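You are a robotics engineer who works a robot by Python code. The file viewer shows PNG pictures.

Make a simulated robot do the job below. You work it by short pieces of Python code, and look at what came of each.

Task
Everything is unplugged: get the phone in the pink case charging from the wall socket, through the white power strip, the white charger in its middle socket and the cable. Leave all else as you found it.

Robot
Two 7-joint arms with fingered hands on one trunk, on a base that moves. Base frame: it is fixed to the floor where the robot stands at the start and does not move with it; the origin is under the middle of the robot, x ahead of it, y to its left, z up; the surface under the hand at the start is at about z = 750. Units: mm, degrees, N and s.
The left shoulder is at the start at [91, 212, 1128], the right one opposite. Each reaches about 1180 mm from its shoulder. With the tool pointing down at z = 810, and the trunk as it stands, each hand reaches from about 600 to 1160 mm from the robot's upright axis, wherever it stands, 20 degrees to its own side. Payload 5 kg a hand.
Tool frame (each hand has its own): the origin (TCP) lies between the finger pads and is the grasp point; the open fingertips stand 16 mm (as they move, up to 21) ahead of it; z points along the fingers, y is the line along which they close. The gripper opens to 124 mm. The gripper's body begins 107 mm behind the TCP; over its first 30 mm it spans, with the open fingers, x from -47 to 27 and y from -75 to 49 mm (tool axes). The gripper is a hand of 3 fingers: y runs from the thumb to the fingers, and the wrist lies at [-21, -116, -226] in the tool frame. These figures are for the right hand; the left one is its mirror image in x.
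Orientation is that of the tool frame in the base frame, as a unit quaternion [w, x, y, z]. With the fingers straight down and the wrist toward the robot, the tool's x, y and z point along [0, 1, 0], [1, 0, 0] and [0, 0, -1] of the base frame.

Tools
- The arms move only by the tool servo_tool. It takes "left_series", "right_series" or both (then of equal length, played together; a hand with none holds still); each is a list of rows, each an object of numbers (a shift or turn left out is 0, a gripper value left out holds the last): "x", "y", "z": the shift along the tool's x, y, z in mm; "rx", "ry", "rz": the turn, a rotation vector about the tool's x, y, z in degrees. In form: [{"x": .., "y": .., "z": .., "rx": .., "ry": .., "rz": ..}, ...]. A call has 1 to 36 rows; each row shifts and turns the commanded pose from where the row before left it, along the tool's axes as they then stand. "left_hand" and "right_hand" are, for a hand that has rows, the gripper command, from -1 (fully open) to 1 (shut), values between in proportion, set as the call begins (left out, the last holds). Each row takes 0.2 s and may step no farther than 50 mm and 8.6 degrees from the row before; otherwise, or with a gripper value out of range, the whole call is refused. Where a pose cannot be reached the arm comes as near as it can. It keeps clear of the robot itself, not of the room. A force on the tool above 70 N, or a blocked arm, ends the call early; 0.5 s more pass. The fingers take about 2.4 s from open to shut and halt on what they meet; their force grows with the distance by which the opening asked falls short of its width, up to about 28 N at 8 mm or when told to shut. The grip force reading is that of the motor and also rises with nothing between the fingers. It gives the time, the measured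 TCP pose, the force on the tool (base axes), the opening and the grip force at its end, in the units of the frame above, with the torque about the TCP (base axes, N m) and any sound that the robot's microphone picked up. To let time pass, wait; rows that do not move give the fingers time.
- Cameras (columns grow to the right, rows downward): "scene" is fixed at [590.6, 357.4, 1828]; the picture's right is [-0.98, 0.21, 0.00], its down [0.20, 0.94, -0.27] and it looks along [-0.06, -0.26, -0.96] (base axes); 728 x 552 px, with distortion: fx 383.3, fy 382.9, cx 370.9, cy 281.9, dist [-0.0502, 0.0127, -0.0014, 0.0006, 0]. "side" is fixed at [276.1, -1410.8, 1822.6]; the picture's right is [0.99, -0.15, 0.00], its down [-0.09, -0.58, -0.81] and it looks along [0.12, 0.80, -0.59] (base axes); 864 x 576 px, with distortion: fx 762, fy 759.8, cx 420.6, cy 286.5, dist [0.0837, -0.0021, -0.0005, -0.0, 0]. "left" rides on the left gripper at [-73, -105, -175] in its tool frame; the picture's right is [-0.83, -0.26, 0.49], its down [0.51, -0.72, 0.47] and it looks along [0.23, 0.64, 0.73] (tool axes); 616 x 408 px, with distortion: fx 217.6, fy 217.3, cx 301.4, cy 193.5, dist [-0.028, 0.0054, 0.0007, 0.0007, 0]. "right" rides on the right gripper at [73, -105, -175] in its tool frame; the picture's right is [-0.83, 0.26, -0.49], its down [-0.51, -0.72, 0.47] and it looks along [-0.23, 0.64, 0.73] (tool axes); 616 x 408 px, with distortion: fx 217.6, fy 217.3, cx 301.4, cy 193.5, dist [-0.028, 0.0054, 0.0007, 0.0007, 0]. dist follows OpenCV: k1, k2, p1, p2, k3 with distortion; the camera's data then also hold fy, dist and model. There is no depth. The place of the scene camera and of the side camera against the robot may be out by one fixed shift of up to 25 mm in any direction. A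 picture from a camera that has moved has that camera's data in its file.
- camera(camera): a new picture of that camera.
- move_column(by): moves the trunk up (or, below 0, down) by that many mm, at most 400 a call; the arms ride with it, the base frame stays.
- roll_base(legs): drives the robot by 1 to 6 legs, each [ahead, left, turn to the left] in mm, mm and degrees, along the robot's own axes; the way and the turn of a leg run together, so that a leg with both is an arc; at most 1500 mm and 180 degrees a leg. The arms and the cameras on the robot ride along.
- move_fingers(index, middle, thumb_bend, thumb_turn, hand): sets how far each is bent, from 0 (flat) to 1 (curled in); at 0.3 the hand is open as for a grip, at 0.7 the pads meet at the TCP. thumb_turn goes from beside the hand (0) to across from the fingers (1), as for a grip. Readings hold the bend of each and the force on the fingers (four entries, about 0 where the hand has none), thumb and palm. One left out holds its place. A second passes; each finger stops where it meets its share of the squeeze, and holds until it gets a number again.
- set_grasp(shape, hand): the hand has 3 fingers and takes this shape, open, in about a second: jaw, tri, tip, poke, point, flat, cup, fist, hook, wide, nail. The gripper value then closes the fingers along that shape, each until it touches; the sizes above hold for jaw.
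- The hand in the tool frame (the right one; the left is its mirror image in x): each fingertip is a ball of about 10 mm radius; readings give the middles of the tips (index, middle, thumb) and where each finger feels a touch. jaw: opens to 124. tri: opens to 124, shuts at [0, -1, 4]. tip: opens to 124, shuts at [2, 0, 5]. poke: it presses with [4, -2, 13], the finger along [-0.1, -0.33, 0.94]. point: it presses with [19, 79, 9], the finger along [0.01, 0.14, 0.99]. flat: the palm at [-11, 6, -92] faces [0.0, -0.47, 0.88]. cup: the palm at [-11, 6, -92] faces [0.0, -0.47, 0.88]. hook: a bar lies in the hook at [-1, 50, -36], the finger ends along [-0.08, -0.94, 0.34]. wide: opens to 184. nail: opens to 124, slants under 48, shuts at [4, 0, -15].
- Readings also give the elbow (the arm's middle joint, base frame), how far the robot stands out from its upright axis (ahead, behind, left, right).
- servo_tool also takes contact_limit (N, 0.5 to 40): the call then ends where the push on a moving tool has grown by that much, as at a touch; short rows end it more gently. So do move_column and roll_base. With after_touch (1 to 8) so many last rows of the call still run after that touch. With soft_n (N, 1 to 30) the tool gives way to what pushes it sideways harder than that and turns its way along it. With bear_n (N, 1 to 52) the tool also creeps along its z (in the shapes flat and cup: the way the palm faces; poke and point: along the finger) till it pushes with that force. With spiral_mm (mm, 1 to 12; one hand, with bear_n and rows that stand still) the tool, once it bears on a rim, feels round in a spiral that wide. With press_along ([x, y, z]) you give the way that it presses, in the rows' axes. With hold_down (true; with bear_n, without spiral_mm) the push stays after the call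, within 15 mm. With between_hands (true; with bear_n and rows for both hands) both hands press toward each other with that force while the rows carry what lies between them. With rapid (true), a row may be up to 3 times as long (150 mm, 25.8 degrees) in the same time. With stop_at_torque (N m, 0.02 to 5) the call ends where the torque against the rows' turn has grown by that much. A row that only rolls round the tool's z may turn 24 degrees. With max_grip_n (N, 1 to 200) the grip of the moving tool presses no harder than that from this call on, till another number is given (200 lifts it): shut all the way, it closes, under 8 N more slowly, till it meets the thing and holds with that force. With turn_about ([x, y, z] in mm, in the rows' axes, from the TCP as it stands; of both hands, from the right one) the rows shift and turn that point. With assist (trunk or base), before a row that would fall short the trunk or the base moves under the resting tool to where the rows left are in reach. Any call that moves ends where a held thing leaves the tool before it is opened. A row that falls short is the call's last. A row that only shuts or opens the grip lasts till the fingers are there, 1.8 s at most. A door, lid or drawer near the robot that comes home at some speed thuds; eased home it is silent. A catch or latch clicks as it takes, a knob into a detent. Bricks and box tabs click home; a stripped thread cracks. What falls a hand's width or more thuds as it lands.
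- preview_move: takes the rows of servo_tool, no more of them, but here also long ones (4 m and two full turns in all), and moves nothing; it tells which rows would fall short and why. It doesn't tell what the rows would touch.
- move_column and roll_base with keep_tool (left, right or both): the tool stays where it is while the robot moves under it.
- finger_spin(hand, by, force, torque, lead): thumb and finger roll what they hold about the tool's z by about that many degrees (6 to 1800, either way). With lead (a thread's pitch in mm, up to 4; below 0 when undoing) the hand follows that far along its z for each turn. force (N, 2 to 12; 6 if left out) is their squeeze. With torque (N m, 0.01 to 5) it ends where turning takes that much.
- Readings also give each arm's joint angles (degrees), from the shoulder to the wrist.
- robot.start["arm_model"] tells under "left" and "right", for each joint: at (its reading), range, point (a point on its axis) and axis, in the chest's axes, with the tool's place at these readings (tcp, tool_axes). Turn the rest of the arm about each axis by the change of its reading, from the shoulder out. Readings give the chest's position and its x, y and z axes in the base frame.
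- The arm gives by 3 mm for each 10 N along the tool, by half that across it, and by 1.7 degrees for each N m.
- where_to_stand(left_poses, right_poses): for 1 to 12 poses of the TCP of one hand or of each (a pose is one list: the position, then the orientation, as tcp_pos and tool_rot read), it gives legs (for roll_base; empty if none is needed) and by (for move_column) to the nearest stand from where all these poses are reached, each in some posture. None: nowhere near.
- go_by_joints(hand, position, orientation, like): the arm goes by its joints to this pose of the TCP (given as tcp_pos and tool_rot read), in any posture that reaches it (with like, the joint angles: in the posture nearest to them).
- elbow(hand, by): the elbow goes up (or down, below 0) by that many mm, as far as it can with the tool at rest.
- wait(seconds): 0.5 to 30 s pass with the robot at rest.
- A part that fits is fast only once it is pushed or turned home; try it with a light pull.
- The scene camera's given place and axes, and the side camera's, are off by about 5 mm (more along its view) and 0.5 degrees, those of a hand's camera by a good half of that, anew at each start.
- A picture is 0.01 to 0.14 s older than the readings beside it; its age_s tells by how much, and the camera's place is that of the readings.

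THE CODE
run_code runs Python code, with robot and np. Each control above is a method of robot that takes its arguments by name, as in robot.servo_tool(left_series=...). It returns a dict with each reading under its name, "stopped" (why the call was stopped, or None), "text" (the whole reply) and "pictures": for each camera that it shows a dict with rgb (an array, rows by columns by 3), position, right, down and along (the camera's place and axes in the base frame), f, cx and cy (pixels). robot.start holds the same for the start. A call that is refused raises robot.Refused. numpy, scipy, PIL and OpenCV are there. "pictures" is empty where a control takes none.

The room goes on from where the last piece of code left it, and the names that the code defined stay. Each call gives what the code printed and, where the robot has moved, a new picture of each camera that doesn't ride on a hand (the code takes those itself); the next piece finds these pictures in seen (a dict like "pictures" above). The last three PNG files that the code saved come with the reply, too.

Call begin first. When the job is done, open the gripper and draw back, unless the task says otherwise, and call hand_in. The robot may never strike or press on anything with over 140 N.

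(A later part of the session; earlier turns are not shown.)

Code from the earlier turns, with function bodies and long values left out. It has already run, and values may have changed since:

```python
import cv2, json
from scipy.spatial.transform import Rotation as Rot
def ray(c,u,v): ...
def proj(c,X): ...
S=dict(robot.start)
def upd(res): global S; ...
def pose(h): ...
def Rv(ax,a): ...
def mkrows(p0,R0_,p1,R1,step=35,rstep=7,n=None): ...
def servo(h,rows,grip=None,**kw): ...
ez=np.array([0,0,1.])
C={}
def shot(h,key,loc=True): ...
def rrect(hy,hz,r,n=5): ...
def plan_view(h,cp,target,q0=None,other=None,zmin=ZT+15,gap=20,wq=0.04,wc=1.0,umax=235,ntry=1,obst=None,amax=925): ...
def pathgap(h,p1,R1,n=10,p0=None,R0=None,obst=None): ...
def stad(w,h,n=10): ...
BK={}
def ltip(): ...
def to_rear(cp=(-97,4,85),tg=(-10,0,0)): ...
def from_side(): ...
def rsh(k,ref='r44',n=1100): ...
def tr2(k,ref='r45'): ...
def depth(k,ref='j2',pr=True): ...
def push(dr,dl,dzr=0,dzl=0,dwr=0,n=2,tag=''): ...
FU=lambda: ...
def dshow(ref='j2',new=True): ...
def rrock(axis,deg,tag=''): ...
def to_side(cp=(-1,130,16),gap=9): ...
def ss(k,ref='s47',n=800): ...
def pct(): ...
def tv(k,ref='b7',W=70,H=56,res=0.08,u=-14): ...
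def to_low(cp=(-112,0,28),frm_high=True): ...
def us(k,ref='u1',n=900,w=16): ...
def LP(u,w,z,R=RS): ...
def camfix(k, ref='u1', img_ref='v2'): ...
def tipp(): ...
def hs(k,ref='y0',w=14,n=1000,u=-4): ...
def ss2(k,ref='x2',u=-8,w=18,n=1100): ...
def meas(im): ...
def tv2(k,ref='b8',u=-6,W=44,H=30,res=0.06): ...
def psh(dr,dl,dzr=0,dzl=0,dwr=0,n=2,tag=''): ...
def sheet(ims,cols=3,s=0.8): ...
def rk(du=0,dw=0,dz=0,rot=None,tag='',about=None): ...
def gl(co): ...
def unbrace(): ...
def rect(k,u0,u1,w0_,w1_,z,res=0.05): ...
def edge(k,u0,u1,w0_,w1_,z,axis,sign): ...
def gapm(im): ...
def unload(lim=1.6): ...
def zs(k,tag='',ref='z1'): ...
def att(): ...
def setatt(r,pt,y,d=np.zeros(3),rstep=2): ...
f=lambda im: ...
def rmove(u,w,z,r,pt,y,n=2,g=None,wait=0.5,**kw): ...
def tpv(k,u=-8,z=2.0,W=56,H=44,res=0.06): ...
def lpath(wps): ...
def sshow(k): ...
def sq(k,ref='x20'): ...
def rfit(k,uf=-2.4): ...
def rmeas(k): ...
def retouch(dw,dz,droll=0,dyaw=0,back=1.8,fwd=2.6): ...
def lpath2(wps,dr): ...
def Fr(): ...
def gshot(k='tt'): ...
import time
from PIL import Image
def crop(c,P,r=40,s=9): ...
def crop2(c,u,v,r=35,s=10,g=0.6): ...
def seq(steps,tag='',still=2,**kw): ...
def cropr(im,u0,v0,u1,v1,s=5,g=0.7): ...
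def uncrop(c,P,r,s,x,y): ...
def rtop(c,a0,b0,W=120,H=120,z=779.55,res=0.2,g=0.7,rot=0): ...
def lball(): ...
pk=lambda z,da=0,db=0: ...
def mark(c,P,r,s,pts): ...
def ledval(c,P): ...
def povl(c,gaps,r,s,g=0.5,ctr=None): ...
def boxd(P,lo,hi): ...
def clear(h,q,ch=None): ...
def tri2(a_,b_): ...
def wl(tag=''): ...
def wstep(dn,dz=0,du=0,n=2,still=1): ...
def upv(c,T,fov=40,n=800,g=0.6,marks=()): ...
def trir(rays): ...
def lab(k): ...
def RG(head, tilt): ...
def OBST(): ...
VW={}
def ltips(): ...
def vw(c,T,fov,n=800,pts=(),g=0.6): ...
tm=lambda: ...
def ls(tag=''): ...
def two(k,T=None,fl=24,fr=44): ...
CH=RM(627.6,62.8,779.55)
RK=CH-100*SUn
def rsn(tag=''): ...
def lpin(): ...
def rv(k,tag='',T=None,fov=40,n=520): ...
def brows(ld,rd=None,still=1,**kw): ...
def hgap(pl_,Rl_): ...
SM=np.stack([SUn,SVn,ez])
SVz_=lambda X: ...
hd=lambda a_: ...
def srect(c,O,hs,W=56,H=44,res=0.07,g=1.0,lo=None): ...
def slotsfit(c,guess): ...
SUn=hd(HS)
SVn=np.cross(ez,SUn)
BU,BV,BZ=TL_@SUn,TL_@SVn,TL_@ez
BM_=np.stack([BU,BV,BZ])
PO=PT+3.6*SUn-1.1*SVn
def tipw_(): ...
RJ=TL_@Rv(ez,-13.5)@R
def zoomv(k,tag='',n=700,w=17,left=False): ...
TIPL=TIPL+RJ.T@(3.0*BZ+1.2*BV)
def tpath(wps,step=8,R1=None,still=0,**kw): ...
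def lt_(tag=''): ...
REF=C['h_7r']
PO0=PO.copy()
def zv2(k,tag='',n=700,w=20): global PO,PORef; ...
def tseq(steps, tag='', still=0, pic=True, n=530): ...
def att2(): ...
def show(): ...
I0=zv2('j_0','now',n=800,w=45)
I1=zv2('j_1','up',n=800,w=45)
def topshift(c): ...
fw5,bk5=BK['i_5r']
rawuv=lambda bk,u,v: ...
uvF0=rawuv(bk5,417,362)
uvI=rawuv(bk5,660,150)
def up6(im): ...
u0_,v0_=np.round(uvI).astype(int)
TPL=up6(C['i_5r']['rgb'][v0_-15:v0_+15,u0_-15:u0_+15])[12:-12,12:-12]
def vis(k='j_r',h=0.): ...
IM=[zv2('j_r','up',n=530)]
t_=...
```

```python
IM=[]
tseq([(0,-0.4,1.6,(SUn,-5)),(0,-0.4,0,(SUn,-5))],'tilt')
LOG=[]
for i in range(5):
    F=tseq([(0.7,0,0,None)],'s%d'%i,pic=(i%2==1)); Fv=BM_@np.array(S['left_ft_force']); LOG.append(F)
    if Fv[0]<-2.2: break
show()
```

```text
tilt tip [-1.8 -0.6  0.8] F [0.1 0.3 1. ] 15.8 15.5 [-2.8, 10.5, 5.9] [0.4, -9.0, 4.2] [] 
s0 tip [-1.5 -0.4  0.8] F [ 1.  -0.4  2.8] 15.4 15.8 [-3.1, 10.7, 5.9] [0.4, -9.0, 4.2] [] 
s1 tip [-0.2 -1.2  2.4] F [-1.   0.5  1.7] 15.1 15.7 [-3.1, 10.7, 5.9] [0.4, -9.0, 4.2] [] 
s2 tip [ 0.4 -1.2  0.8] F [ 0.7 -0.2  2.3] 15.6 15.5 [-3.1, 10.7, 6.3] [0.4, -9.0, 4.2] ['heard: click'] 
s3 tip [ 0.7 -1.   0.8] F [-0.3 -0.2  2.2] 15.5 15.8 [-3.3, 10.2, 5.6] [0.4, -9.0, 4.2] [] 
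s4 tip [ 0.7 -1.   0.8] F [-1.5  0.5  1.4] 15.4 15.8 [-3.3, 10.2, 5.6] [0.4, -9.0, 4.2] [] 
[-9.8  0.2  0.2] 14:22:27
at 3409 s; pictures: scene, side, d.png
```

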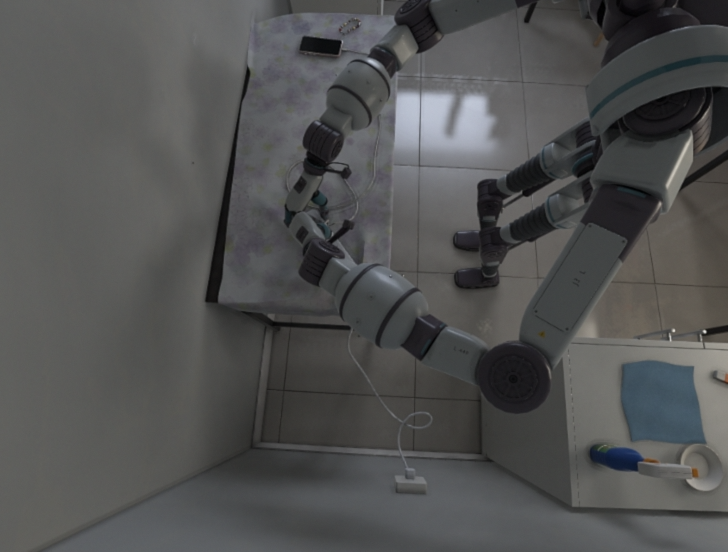

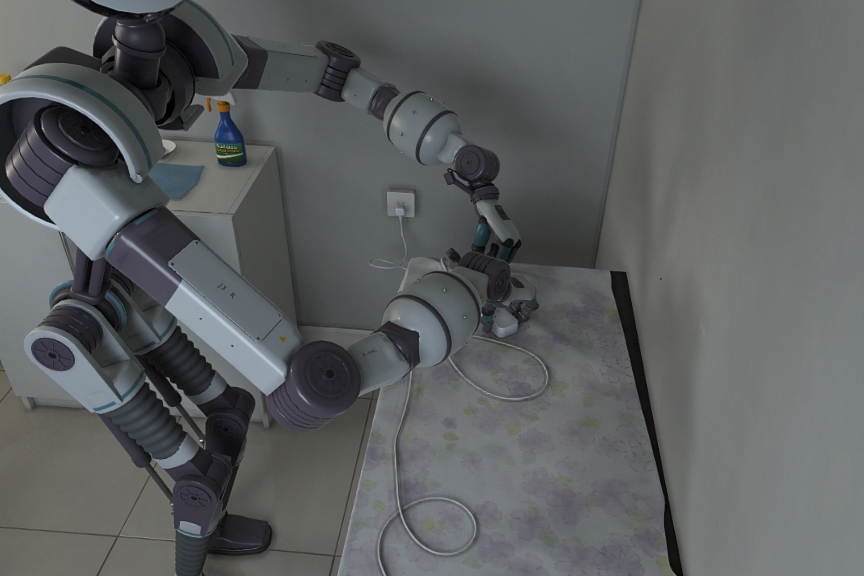

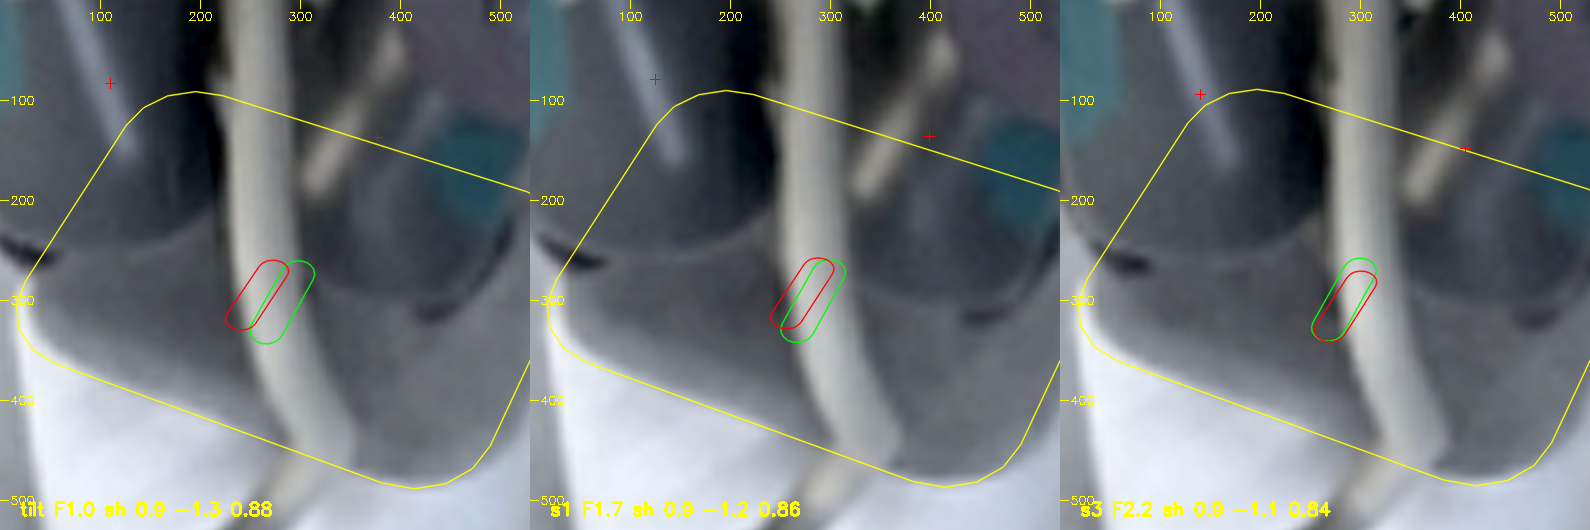

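```python
IM=[]
F=tseq([(-0.6,0.4,-1.6,None),(0,0.3,-1.2,(SUn,4))],'p1')
F=tseq([(0,0,-1.0,(SUn,4)),(0,0,-0.8,(SUn,3))],'p2'); print(vis())
F=tseq([(0,0,-0.4,(SVn,4)),(0,0,-0.3,(SVn,-4)),(0,0,0,(SVn,-4)),(0,0,-0.3,(SVn,4))],'rock'); print(vis()); rsn()
show()
```

```text
p1 tip [ 0.8 -1.   1. ] F [-1.6  0.1  5.7] 15.5 16.7 [-3.3, 10.2, 5.6] [-0.5, -9.0, 3.8] [] 
p2 tip [ 1.1 -0.2 -0.3] F [-1.   0.3 10.5] 16.3 17.4 [-3.3, 10.2, 5.6] [-0.5, -9.0, 3.8] [] 
(array([2.34, 0.52]), 0.71)
rock tip [ 3.4 -1.9  0.5] F [-0.6  0.1 10.8] 15.9 17.7 [-3.3, 10.2, 5.6] [0.9, -8.9, 4.4] [] 
(array([ 1.93, -1.06]), 0.73)
 R [663.3  13.8 769.8] F [ 1.8 -0.4  5.3] w 42.3 [18.9, 18.3, 0.1, 0.0, 29.8, 0.0] ['right_touch: [[7.8, 22.9, 4.4], [-18.1, 25.8, 8.1], [-1.0, -30.5, 3.8]]'] 
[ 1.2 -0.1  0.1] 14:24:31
at 3413 s; pictures: scene, side, d.png
```

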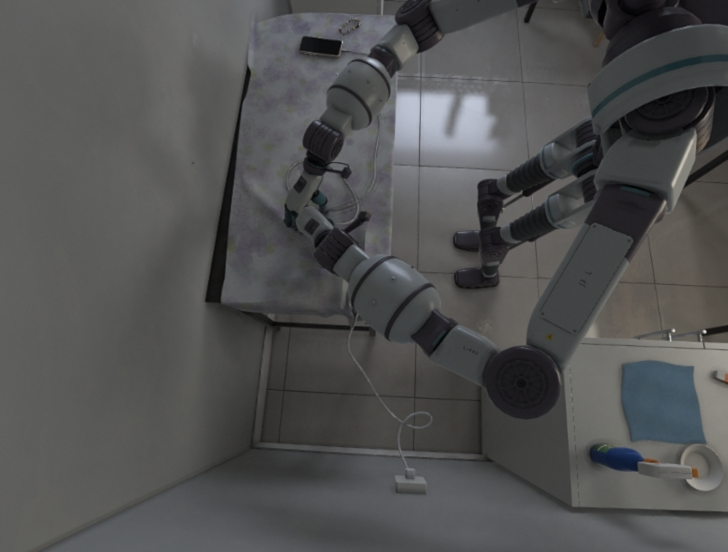

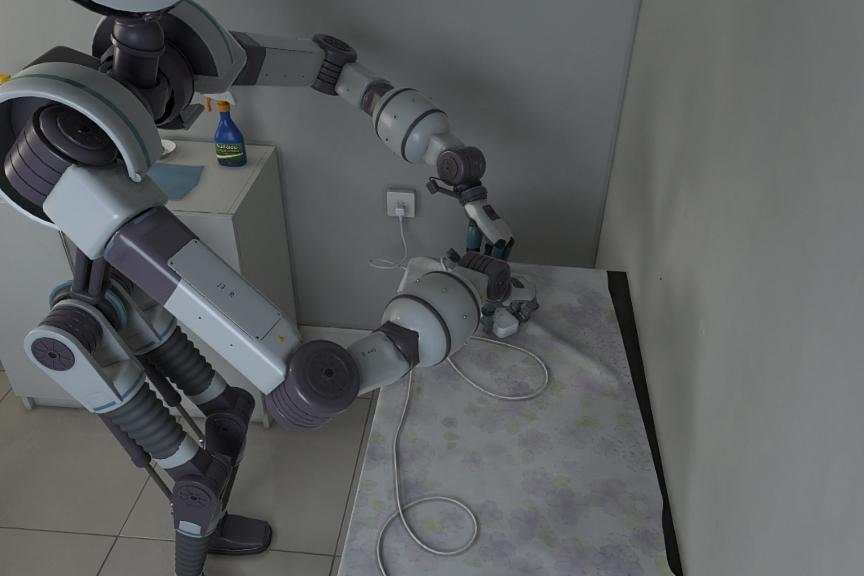

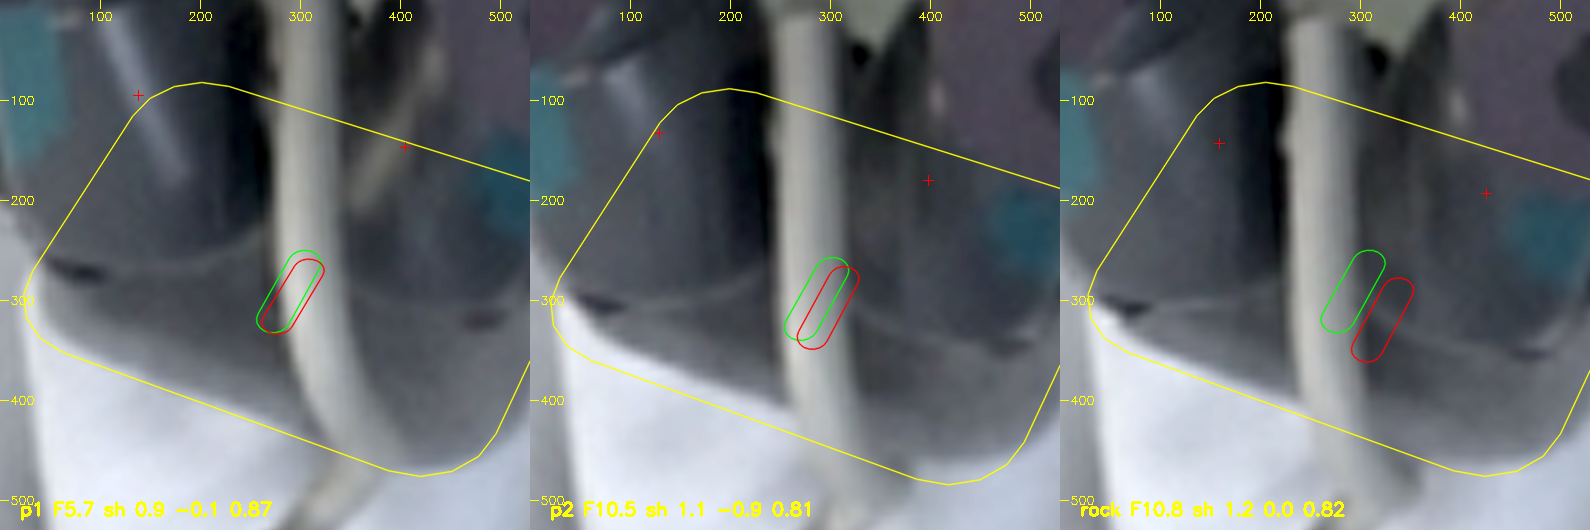

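```python
Rl=pose('left')[1]; Rr_=pose('right')[1]
upd(robot.servo_tool(left_series=[dict(zip('xyz',map(float,Rl.T@(5.5*BZ-1*BU))))]*2,right_series=[dict(zip('xyz',map(float,Rr_.T@(1.5*ez))))]*2,right_hand=-0.25)); rsn()
def OBST():
    P=[CH+s*SUn-15*ez for s in range(-110,101,21)]+[CH+20*ez-5*SVn]+[CH+np.array(x)@SM for x in [(-8,-32,42),(-12,-50,35),(-18,-72,18),(-15,-95,-5)]]
    return np.array(P),np.r_[[32]*11,32,[6]*4]
t0=time.time()
for nm,cp in [('N',PO+95*(-0.55*SUn-0.835*SVn)+27*ez),('F',PO+100*(0.72*SUn-0.69*SVn)+27*ez)]:
    VW[nm]=plan_view('right',cp,PO+4*ez,gap=12,ntry=1,wq=0.03); p_,R_,_=VW[nm]; print('  ',nm,'x',(SM@R_[:,0]).round(1),'z',(SM@R_[:,2]).round(1),SVz_(p_))
    p,R=pose('right'); w1=p+70*ez+20*SUn; w2=p_+45*ez-20*SVn; pathgap('right',w2,R_,p0=w1,R0=R); pathgap('right',p_,R_,p0=w2,R0=R_)
b=C['j_r']; Image.fromarray(np.hstack([crop(b,RK,30,8),crop(C['h_7r'],RK,30,8)])).save('d.png')
```

```text
R [663.   13.2 771. ] F [0.5 0.2 0.3] w 77.6 [0.0, 0.4, 0.0, 0.1, 0.0, 0.0] ['right_touch: [-, [-22.2, 47.9, 16.5], -]'] 
right cost 5 camerr [ 0. -0.  0.] tcp [700. -61. 813.] q [ 53.   9. -69.  89. -41. -82.  54.] gap 12 zmin 791 el [ 283. -403.  920.] uv [214. 121.]
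   N x [-0.7  0.6 -0.5] z [ 0.7  0.2 -0.7] [142.4 -16.2  33.1]
path gap 22 zmin 819 amax 742 rot 66
path gap 12 zmin 791 amax 729 rot 0
right cost 1 camerr [-0.  0.  0.] tcp [786.  52. 786.] q [ 65.  14. -70.  72.  19. -10.  16.] gap 17 zmin 764 el [ 356. -448.  991.] uv [126.  54.]
   F x [-0.9 -0.2 -0.2] z [ 0.   0.6 -0.8] [103.3 121.1   6.8]
path gap 22 zmin 809 amax 799 rot 46
path gap 17 zmin 764 amax 815 rot 0
at 3417 s; pictures: scene, side, d.png
```

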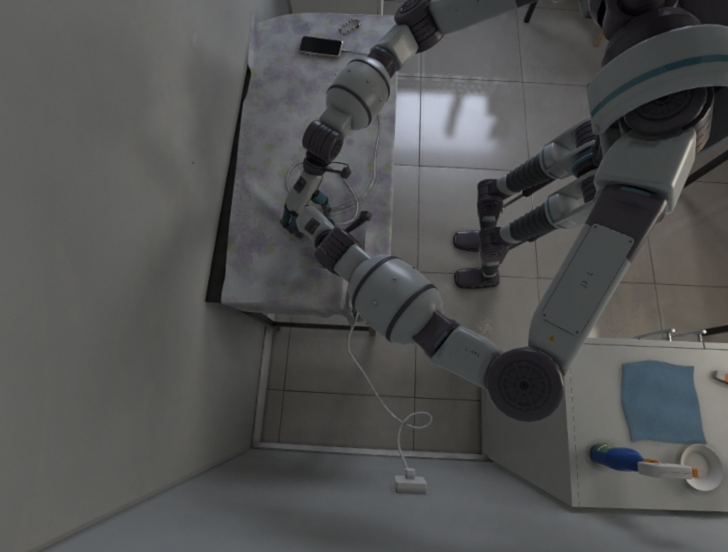

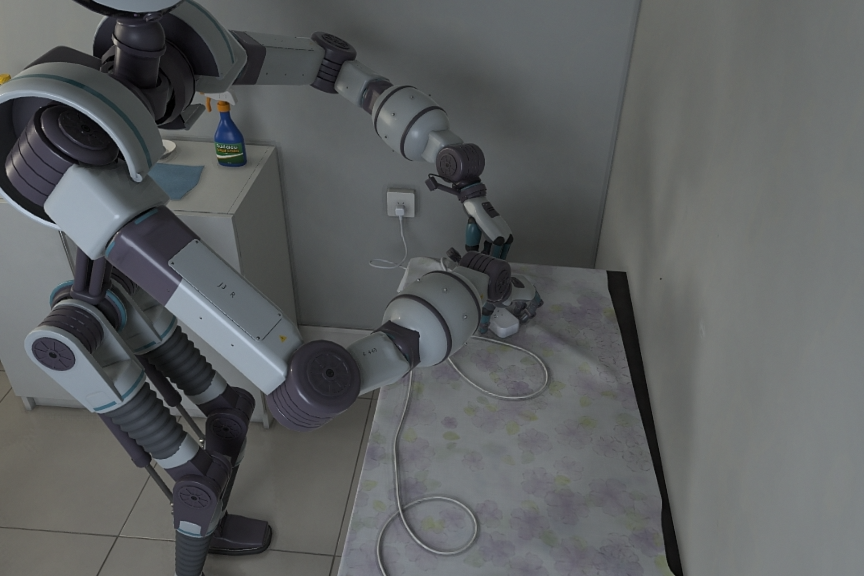

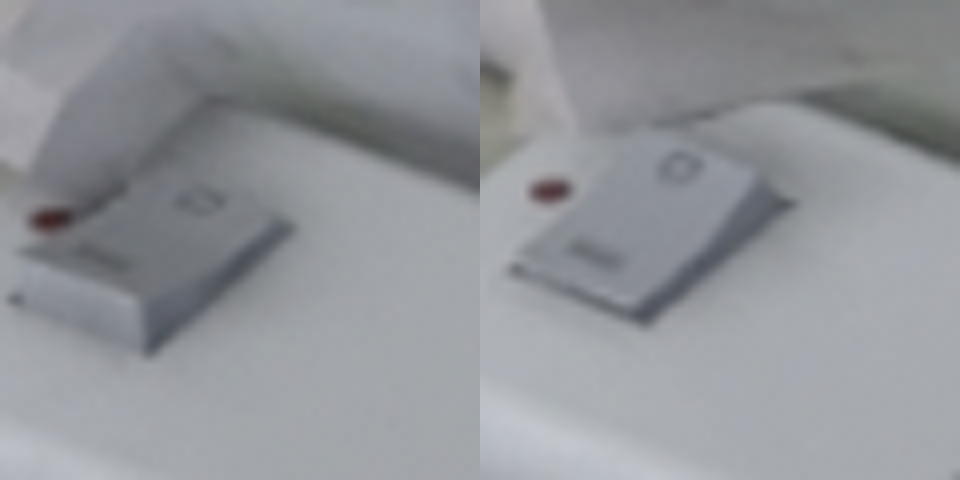

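```python
p_,R_,_=VW['N']; p,R=pose('right'); w1=p+70*ez+20*SUn; w2=p_+45*ez-20*SVn
rows=mkrows(p,R,w1,R,40,8)+mkrows(w1,R,w2,R_,45,8.4)+mkrows(w2,R_,p_,R_,25,8); print(len(rows)); t0=time.time()
servo('right',rows); print(S['stopped'],S['right_joint angles'],S['right_ft_force'],time.time()-t0); lt_()
b=shot('right','k_1r',loc=False)
def zv3(k,w=16,n=800,T=None,tag=''):
    b=C[k]; T=PO+4*BZ if T is None else T; dist=np.linalg.norm(T-b['position']); im,fw,bk=upv(b,T,fov=np.degrees(2*np.arctan(w/dist)),n=n,g=1.0)
    im=im.astype(float); a_,b_=np.percentile(im,[0.5,99.8]); im=np.ascontiguousarray((255*np.clip((im-a_)/(b_-a_),0,1)**0.8).astype(np.uint8)); cv2.putText(im,tag,(20,n-15),0,0.7,(255,255,0),2); return im,fw,bk
im,fw,bk=zv3('k_1r',w=30); pl_=lambda X,col: cv2.polylines(im,[np.round(fw(X)*8).astype(np.int32)],True,col,1,cv2.LINE_AA,3)
pl_(PO+np.c_[rrect(19.5,14.7,6)+[0,2.7],np.zeros(20)]@BM_,(255,255,0)); pl_(tipw_()+stad(8.25,2.4)[:,[2,1,0]]@BM_,(255,0,0))
im2,fw2,bk2=zv3('k_1r',w=13)
Image.fromarray(np.hstack([im,im2])).save('d.png'); print((BM_@(b['position']-PO)).round(1))
```

```text
12
None [65.5, 11.3, -84.8, 88.7, -28.2, -89.5, 65.8] [0.6, -0.2, -0.1] 17.845695734024048
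 tip [-2.7 -1.9  6.2] F [ 0.2 -0.2 -0.3] 15.1 15.1 [-3.3, 10.2, 5.6] [0.9, -8.9, 4.4] [] 
[-52.  -74.8  32.8]
at 3420 s; pictures: scene, side, d.png
```

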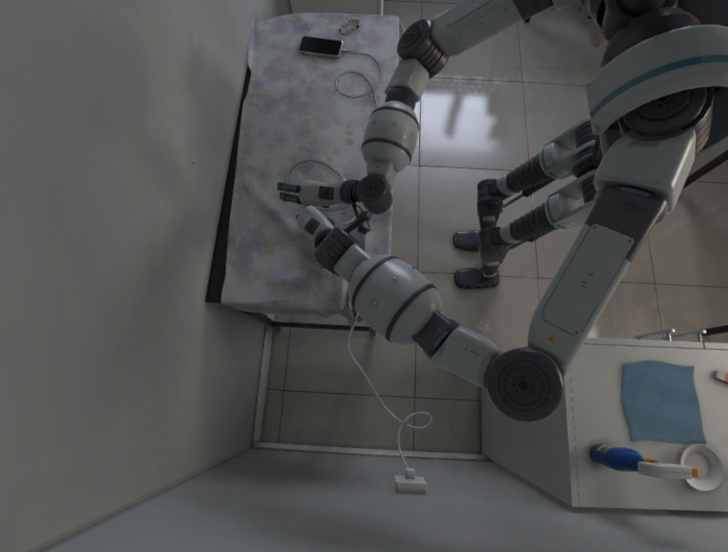

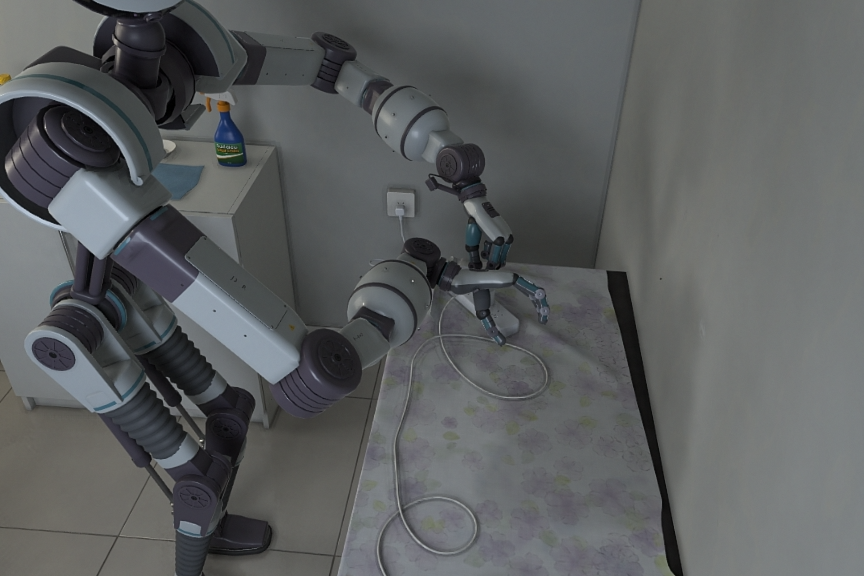

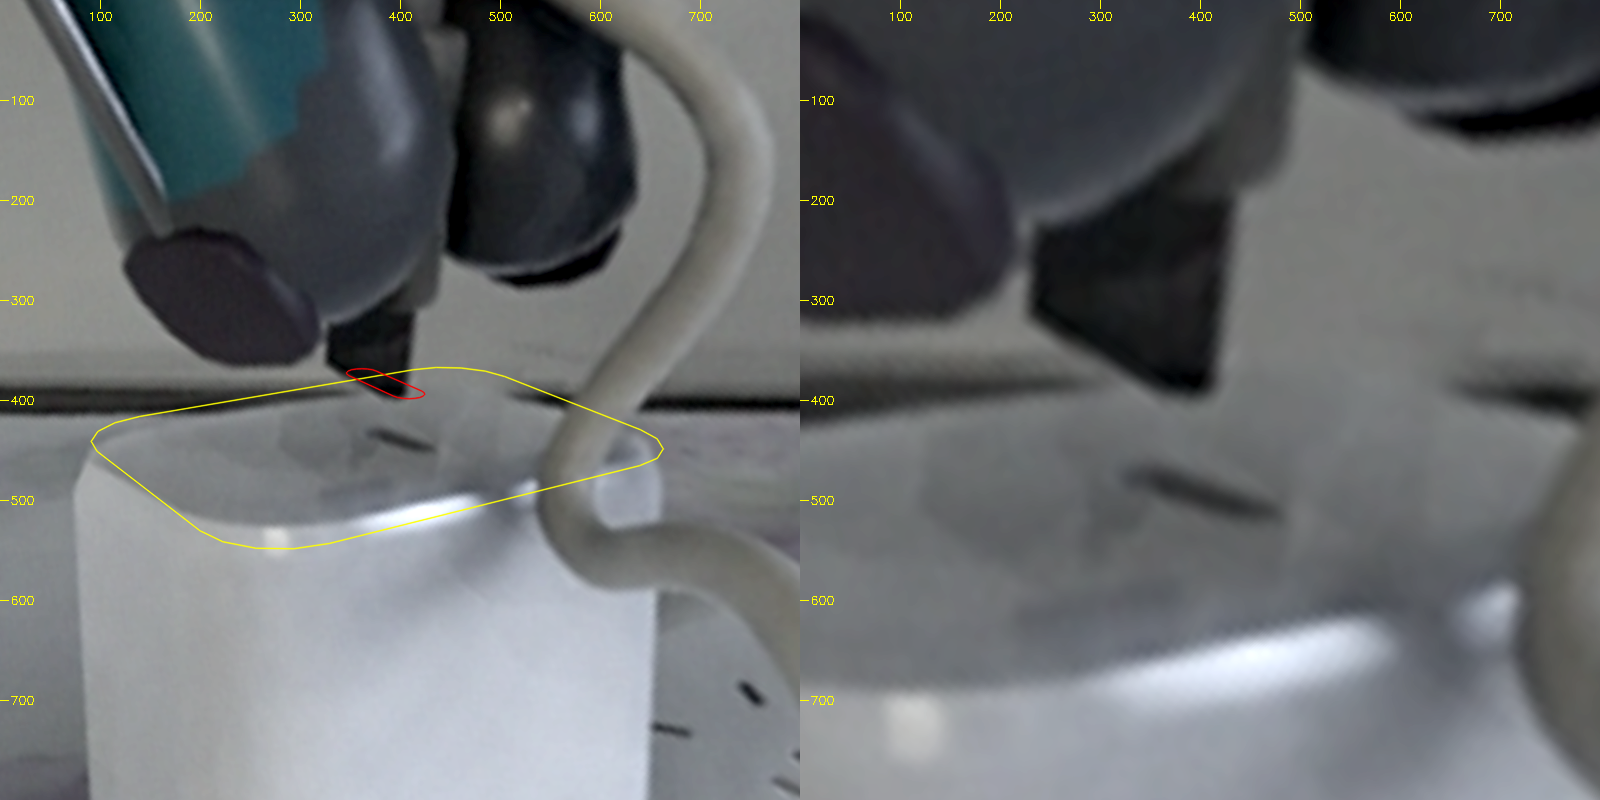

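```python
import time,inspect
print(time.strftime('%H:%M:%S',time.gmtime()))
tseq([(2.1,-1.5,0,(SUn,-4)),(0,0,-2.0,None)],'m1',pic=False)
shot('right','m1r',loc=False)
im=zv3('m1r',w=13)[0]
Image.fromarray(im).save('d.png')
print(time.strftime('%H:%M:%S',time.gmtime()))
```

```text
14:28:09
m1 tip [ 0.  -4.   3.7] F [ 0.7 -0.3 -0.6] 14.9 15.0 [-3.3, 10.2, 5.6] [0.9, -8.9, 4.4] [] 
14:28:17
at 3421 s; pictures: scene, side, d.png
```

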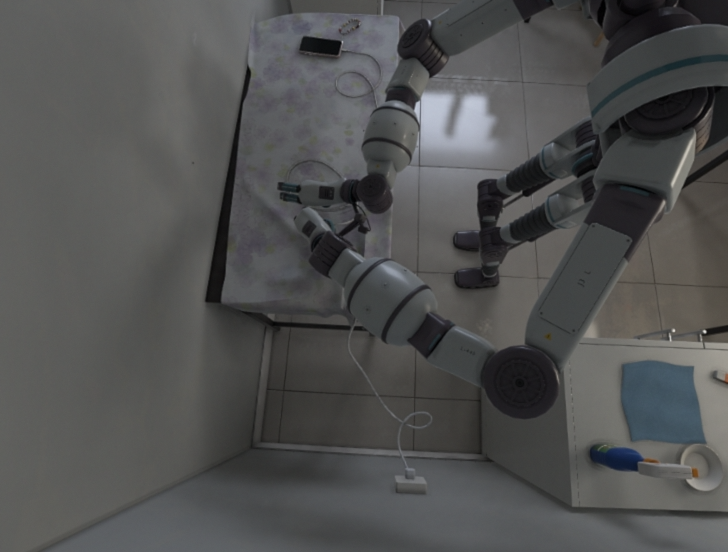

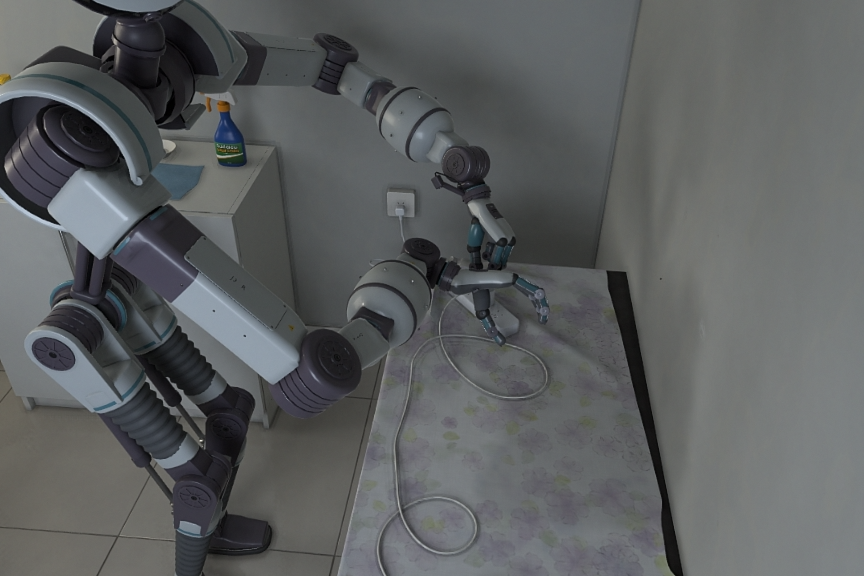

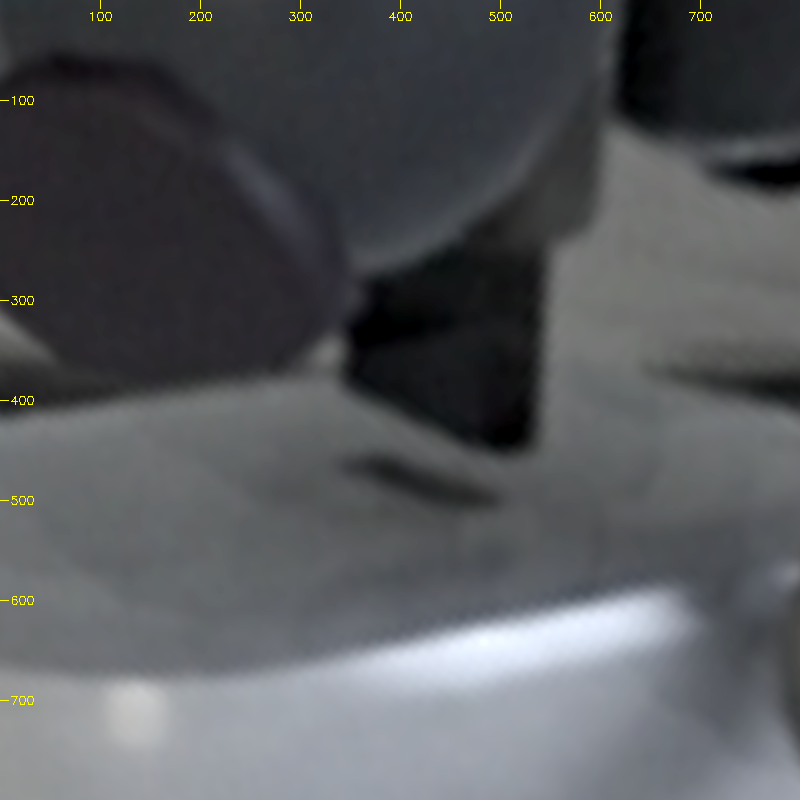

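```python
ims=[]
tseq([(-0.6,0.4,-1.2,(SUn,-1))],'m2',still=1,pic=False)
shot('right','m2r',loc=False); ims.append(zv3('m2r',w=13,n=800)[0])
tseq([(0,0,-1.0,None),(0,0,-0.8,None)],'m3',still=1,pic=False)
shot('right','m3r',loc=False); ims.append(zv3('m3r',w=13,n=800)[0])
Image.fromarray(np.hstack(ims)).save('d.png')
```

```text
m2 tip [ 1.5 -3.9  2.1] F [-0.1  0.3 -0.2] 15.0 15.1 [-3.3, 10.2, 5.6] [0.9, -8.9, 4.4] [] 
m3 tip [ 0.1 -4.  -0.3] F [ 1.   0.5 -0.3] 15.1 15.2 [-3.3, 10.2, 5.6] [0.9, -8.9, 4.4] [] 
at 3422 s; pictures: scene, side, d.png
```

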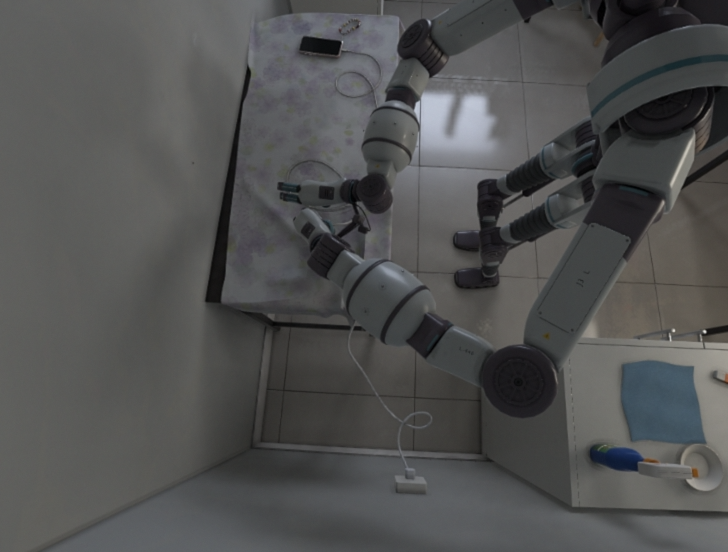

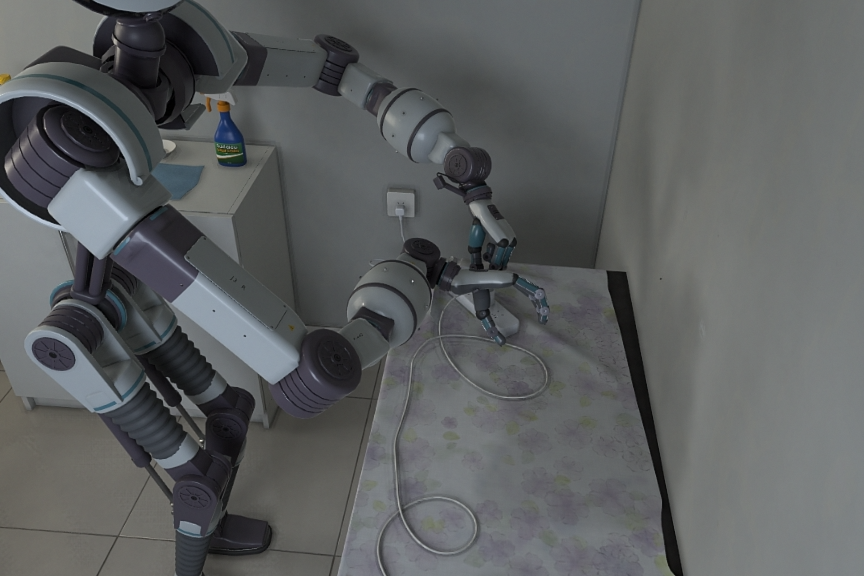

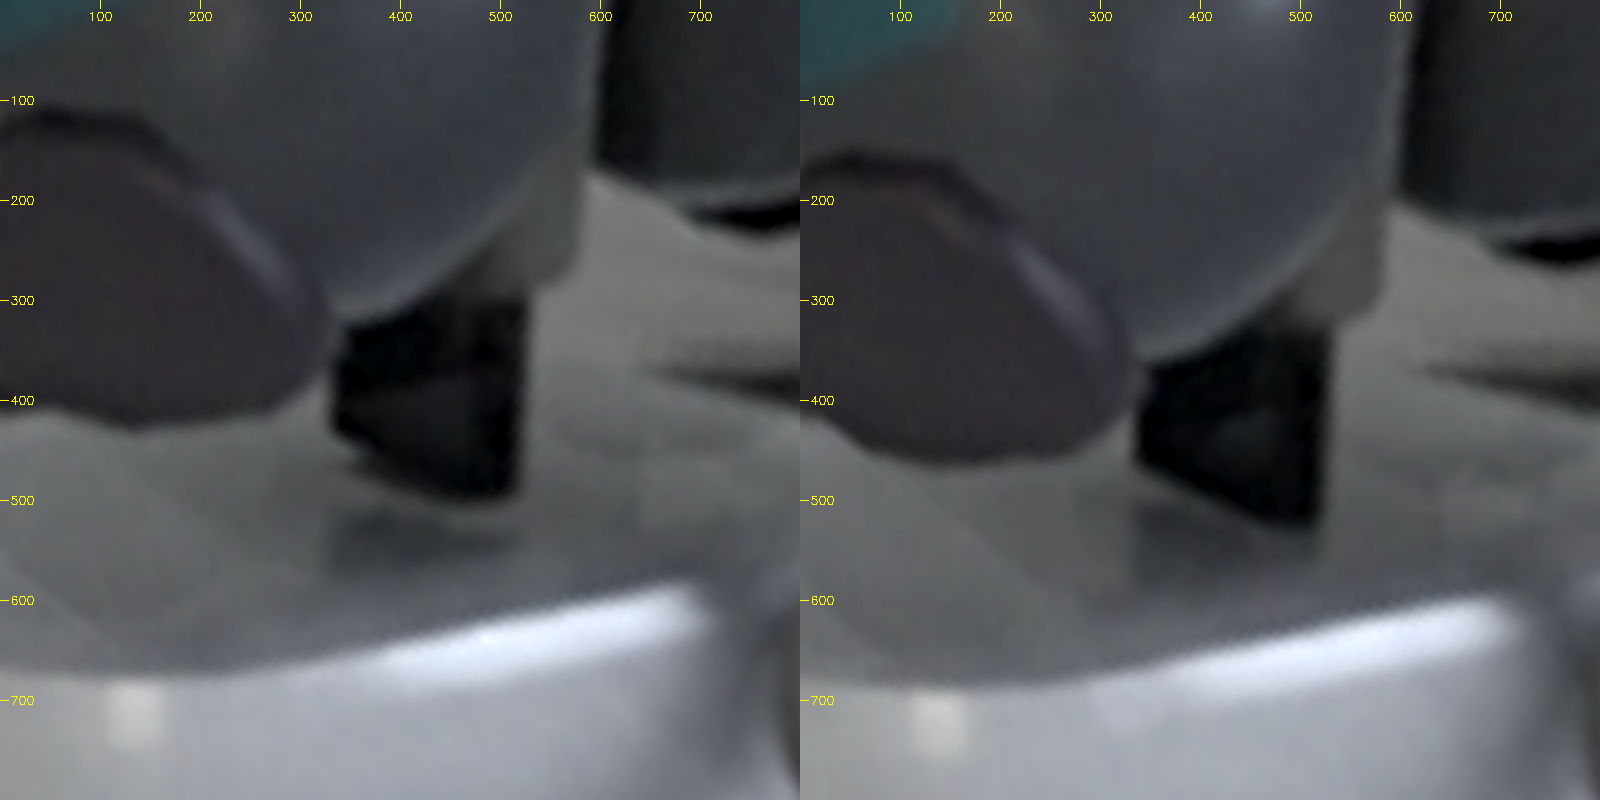

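```python
ims=[]
tseq([(0.1,0,-1.0,None),(0,0,-0.8,None)],'m4',still=1,pic=False)
shot('right','m4r',loc=False); ims.append(zv3('m4r',w=13,n=800)[0])
tseq([(0,0,-1.0,None),(0,0,-1.0,None)],'m5',still=1,pic=False)
shot('right','m5r',loc=False); ims.append(zv3('m5r',w=13,n=800)[0])
Image.fromarray(np.hstack(ims)).save('d.png')
```

```text
m4 tip [ 0.3 -3.7 -0.5] F [0.1 0.6 4.4] 15.6 15.9 [-3.3, 10.2, 5.6] [0.9, -8.9, 4.4] [] 
m5 tip [ 0.4 -3.6 -0.8] F [ 0.1 -0.1  6. ] 15.8 16.0 [-3.3, 10.2, 5.6] [0.3, -8.8, 4.2] [] 
at 3424 s; pictures: scene, side, d.png
```

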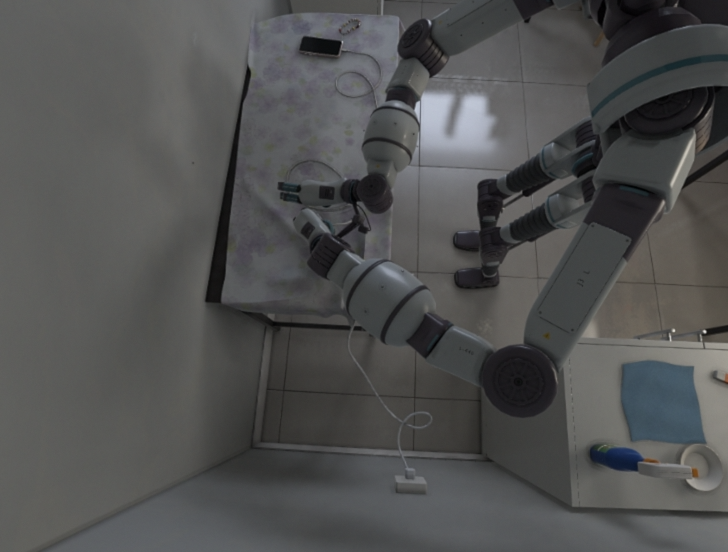

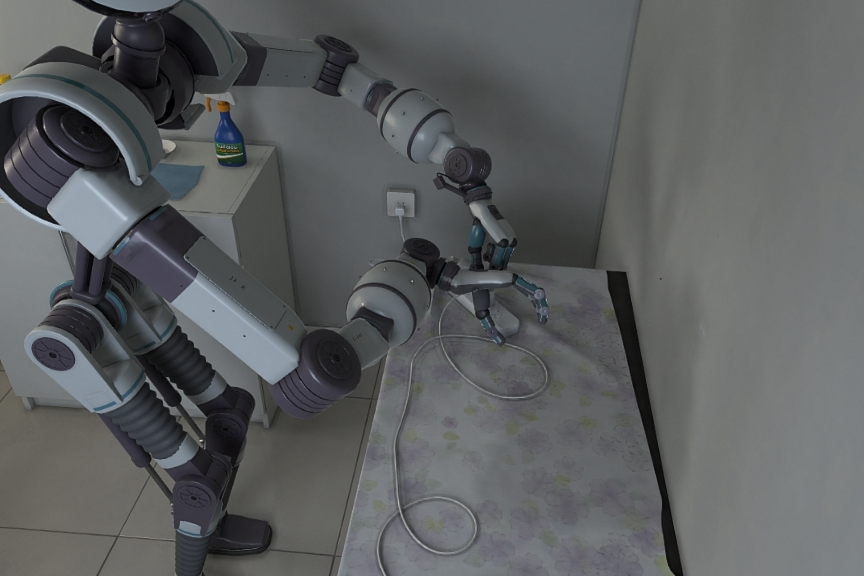

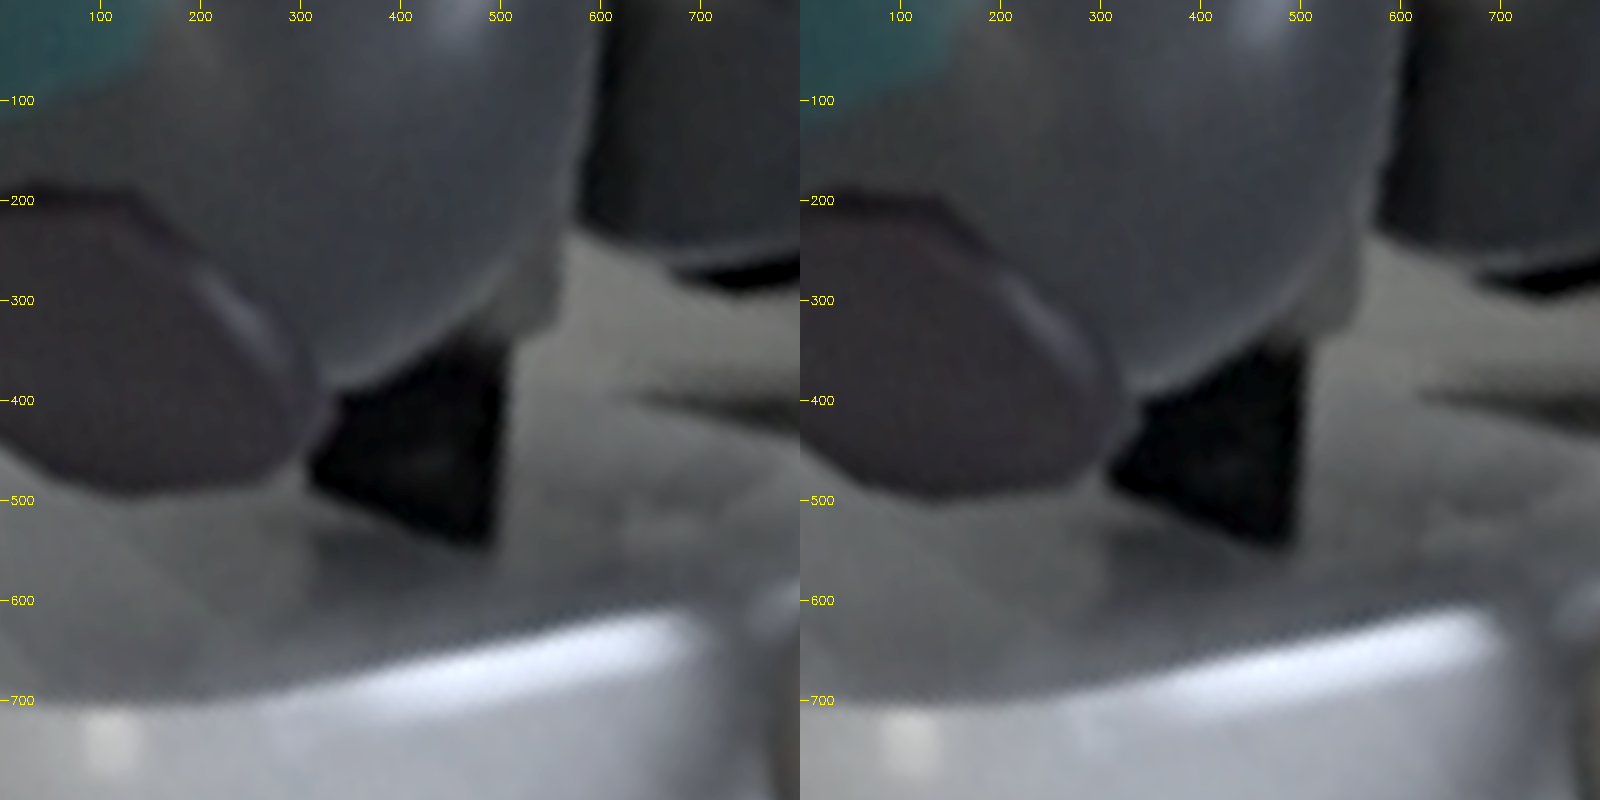

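```python
ims=[]
tseq([(0,0,-0.8,(SVn,-2)),(0,0,-0.8,(SVn,-2))],'m6',still=1,pic=False)
shot('right','m6r',loc=False); ims.append(zv3('m6r',w=13,n=800)[0])
tseq([(0,0,-0.3,(SUn,-3)),(0,0,0,(SUn,3)),(0,0,-0.3,(SUn,3)),(0,0,0,(SUn,-3))],'m7',still=1,pic=False)
shot('right','m7r',loc=False); ims.append(zv3('m7r',w=13,n=800)[0])
Image.fromarray(np.hstack(ims)).save('d.png')
```

```text
m6 tip [ 1.2 -2.4  0.6] F [-1.2  0.7 10.3] 17.0 16.6 [-3.3, 10.2, 5.6] [0.3, -8.8, 4.2] [] 
m7 tip [ 2.  -1.6 -1. ] F [-1.5  1.1 11.6] 17.3 17.4 [-3.3, 10.2, 5.6] [0.3, -8.8, 4.2] [] 
at 3426 s; pictures: scene, side, d.png
```

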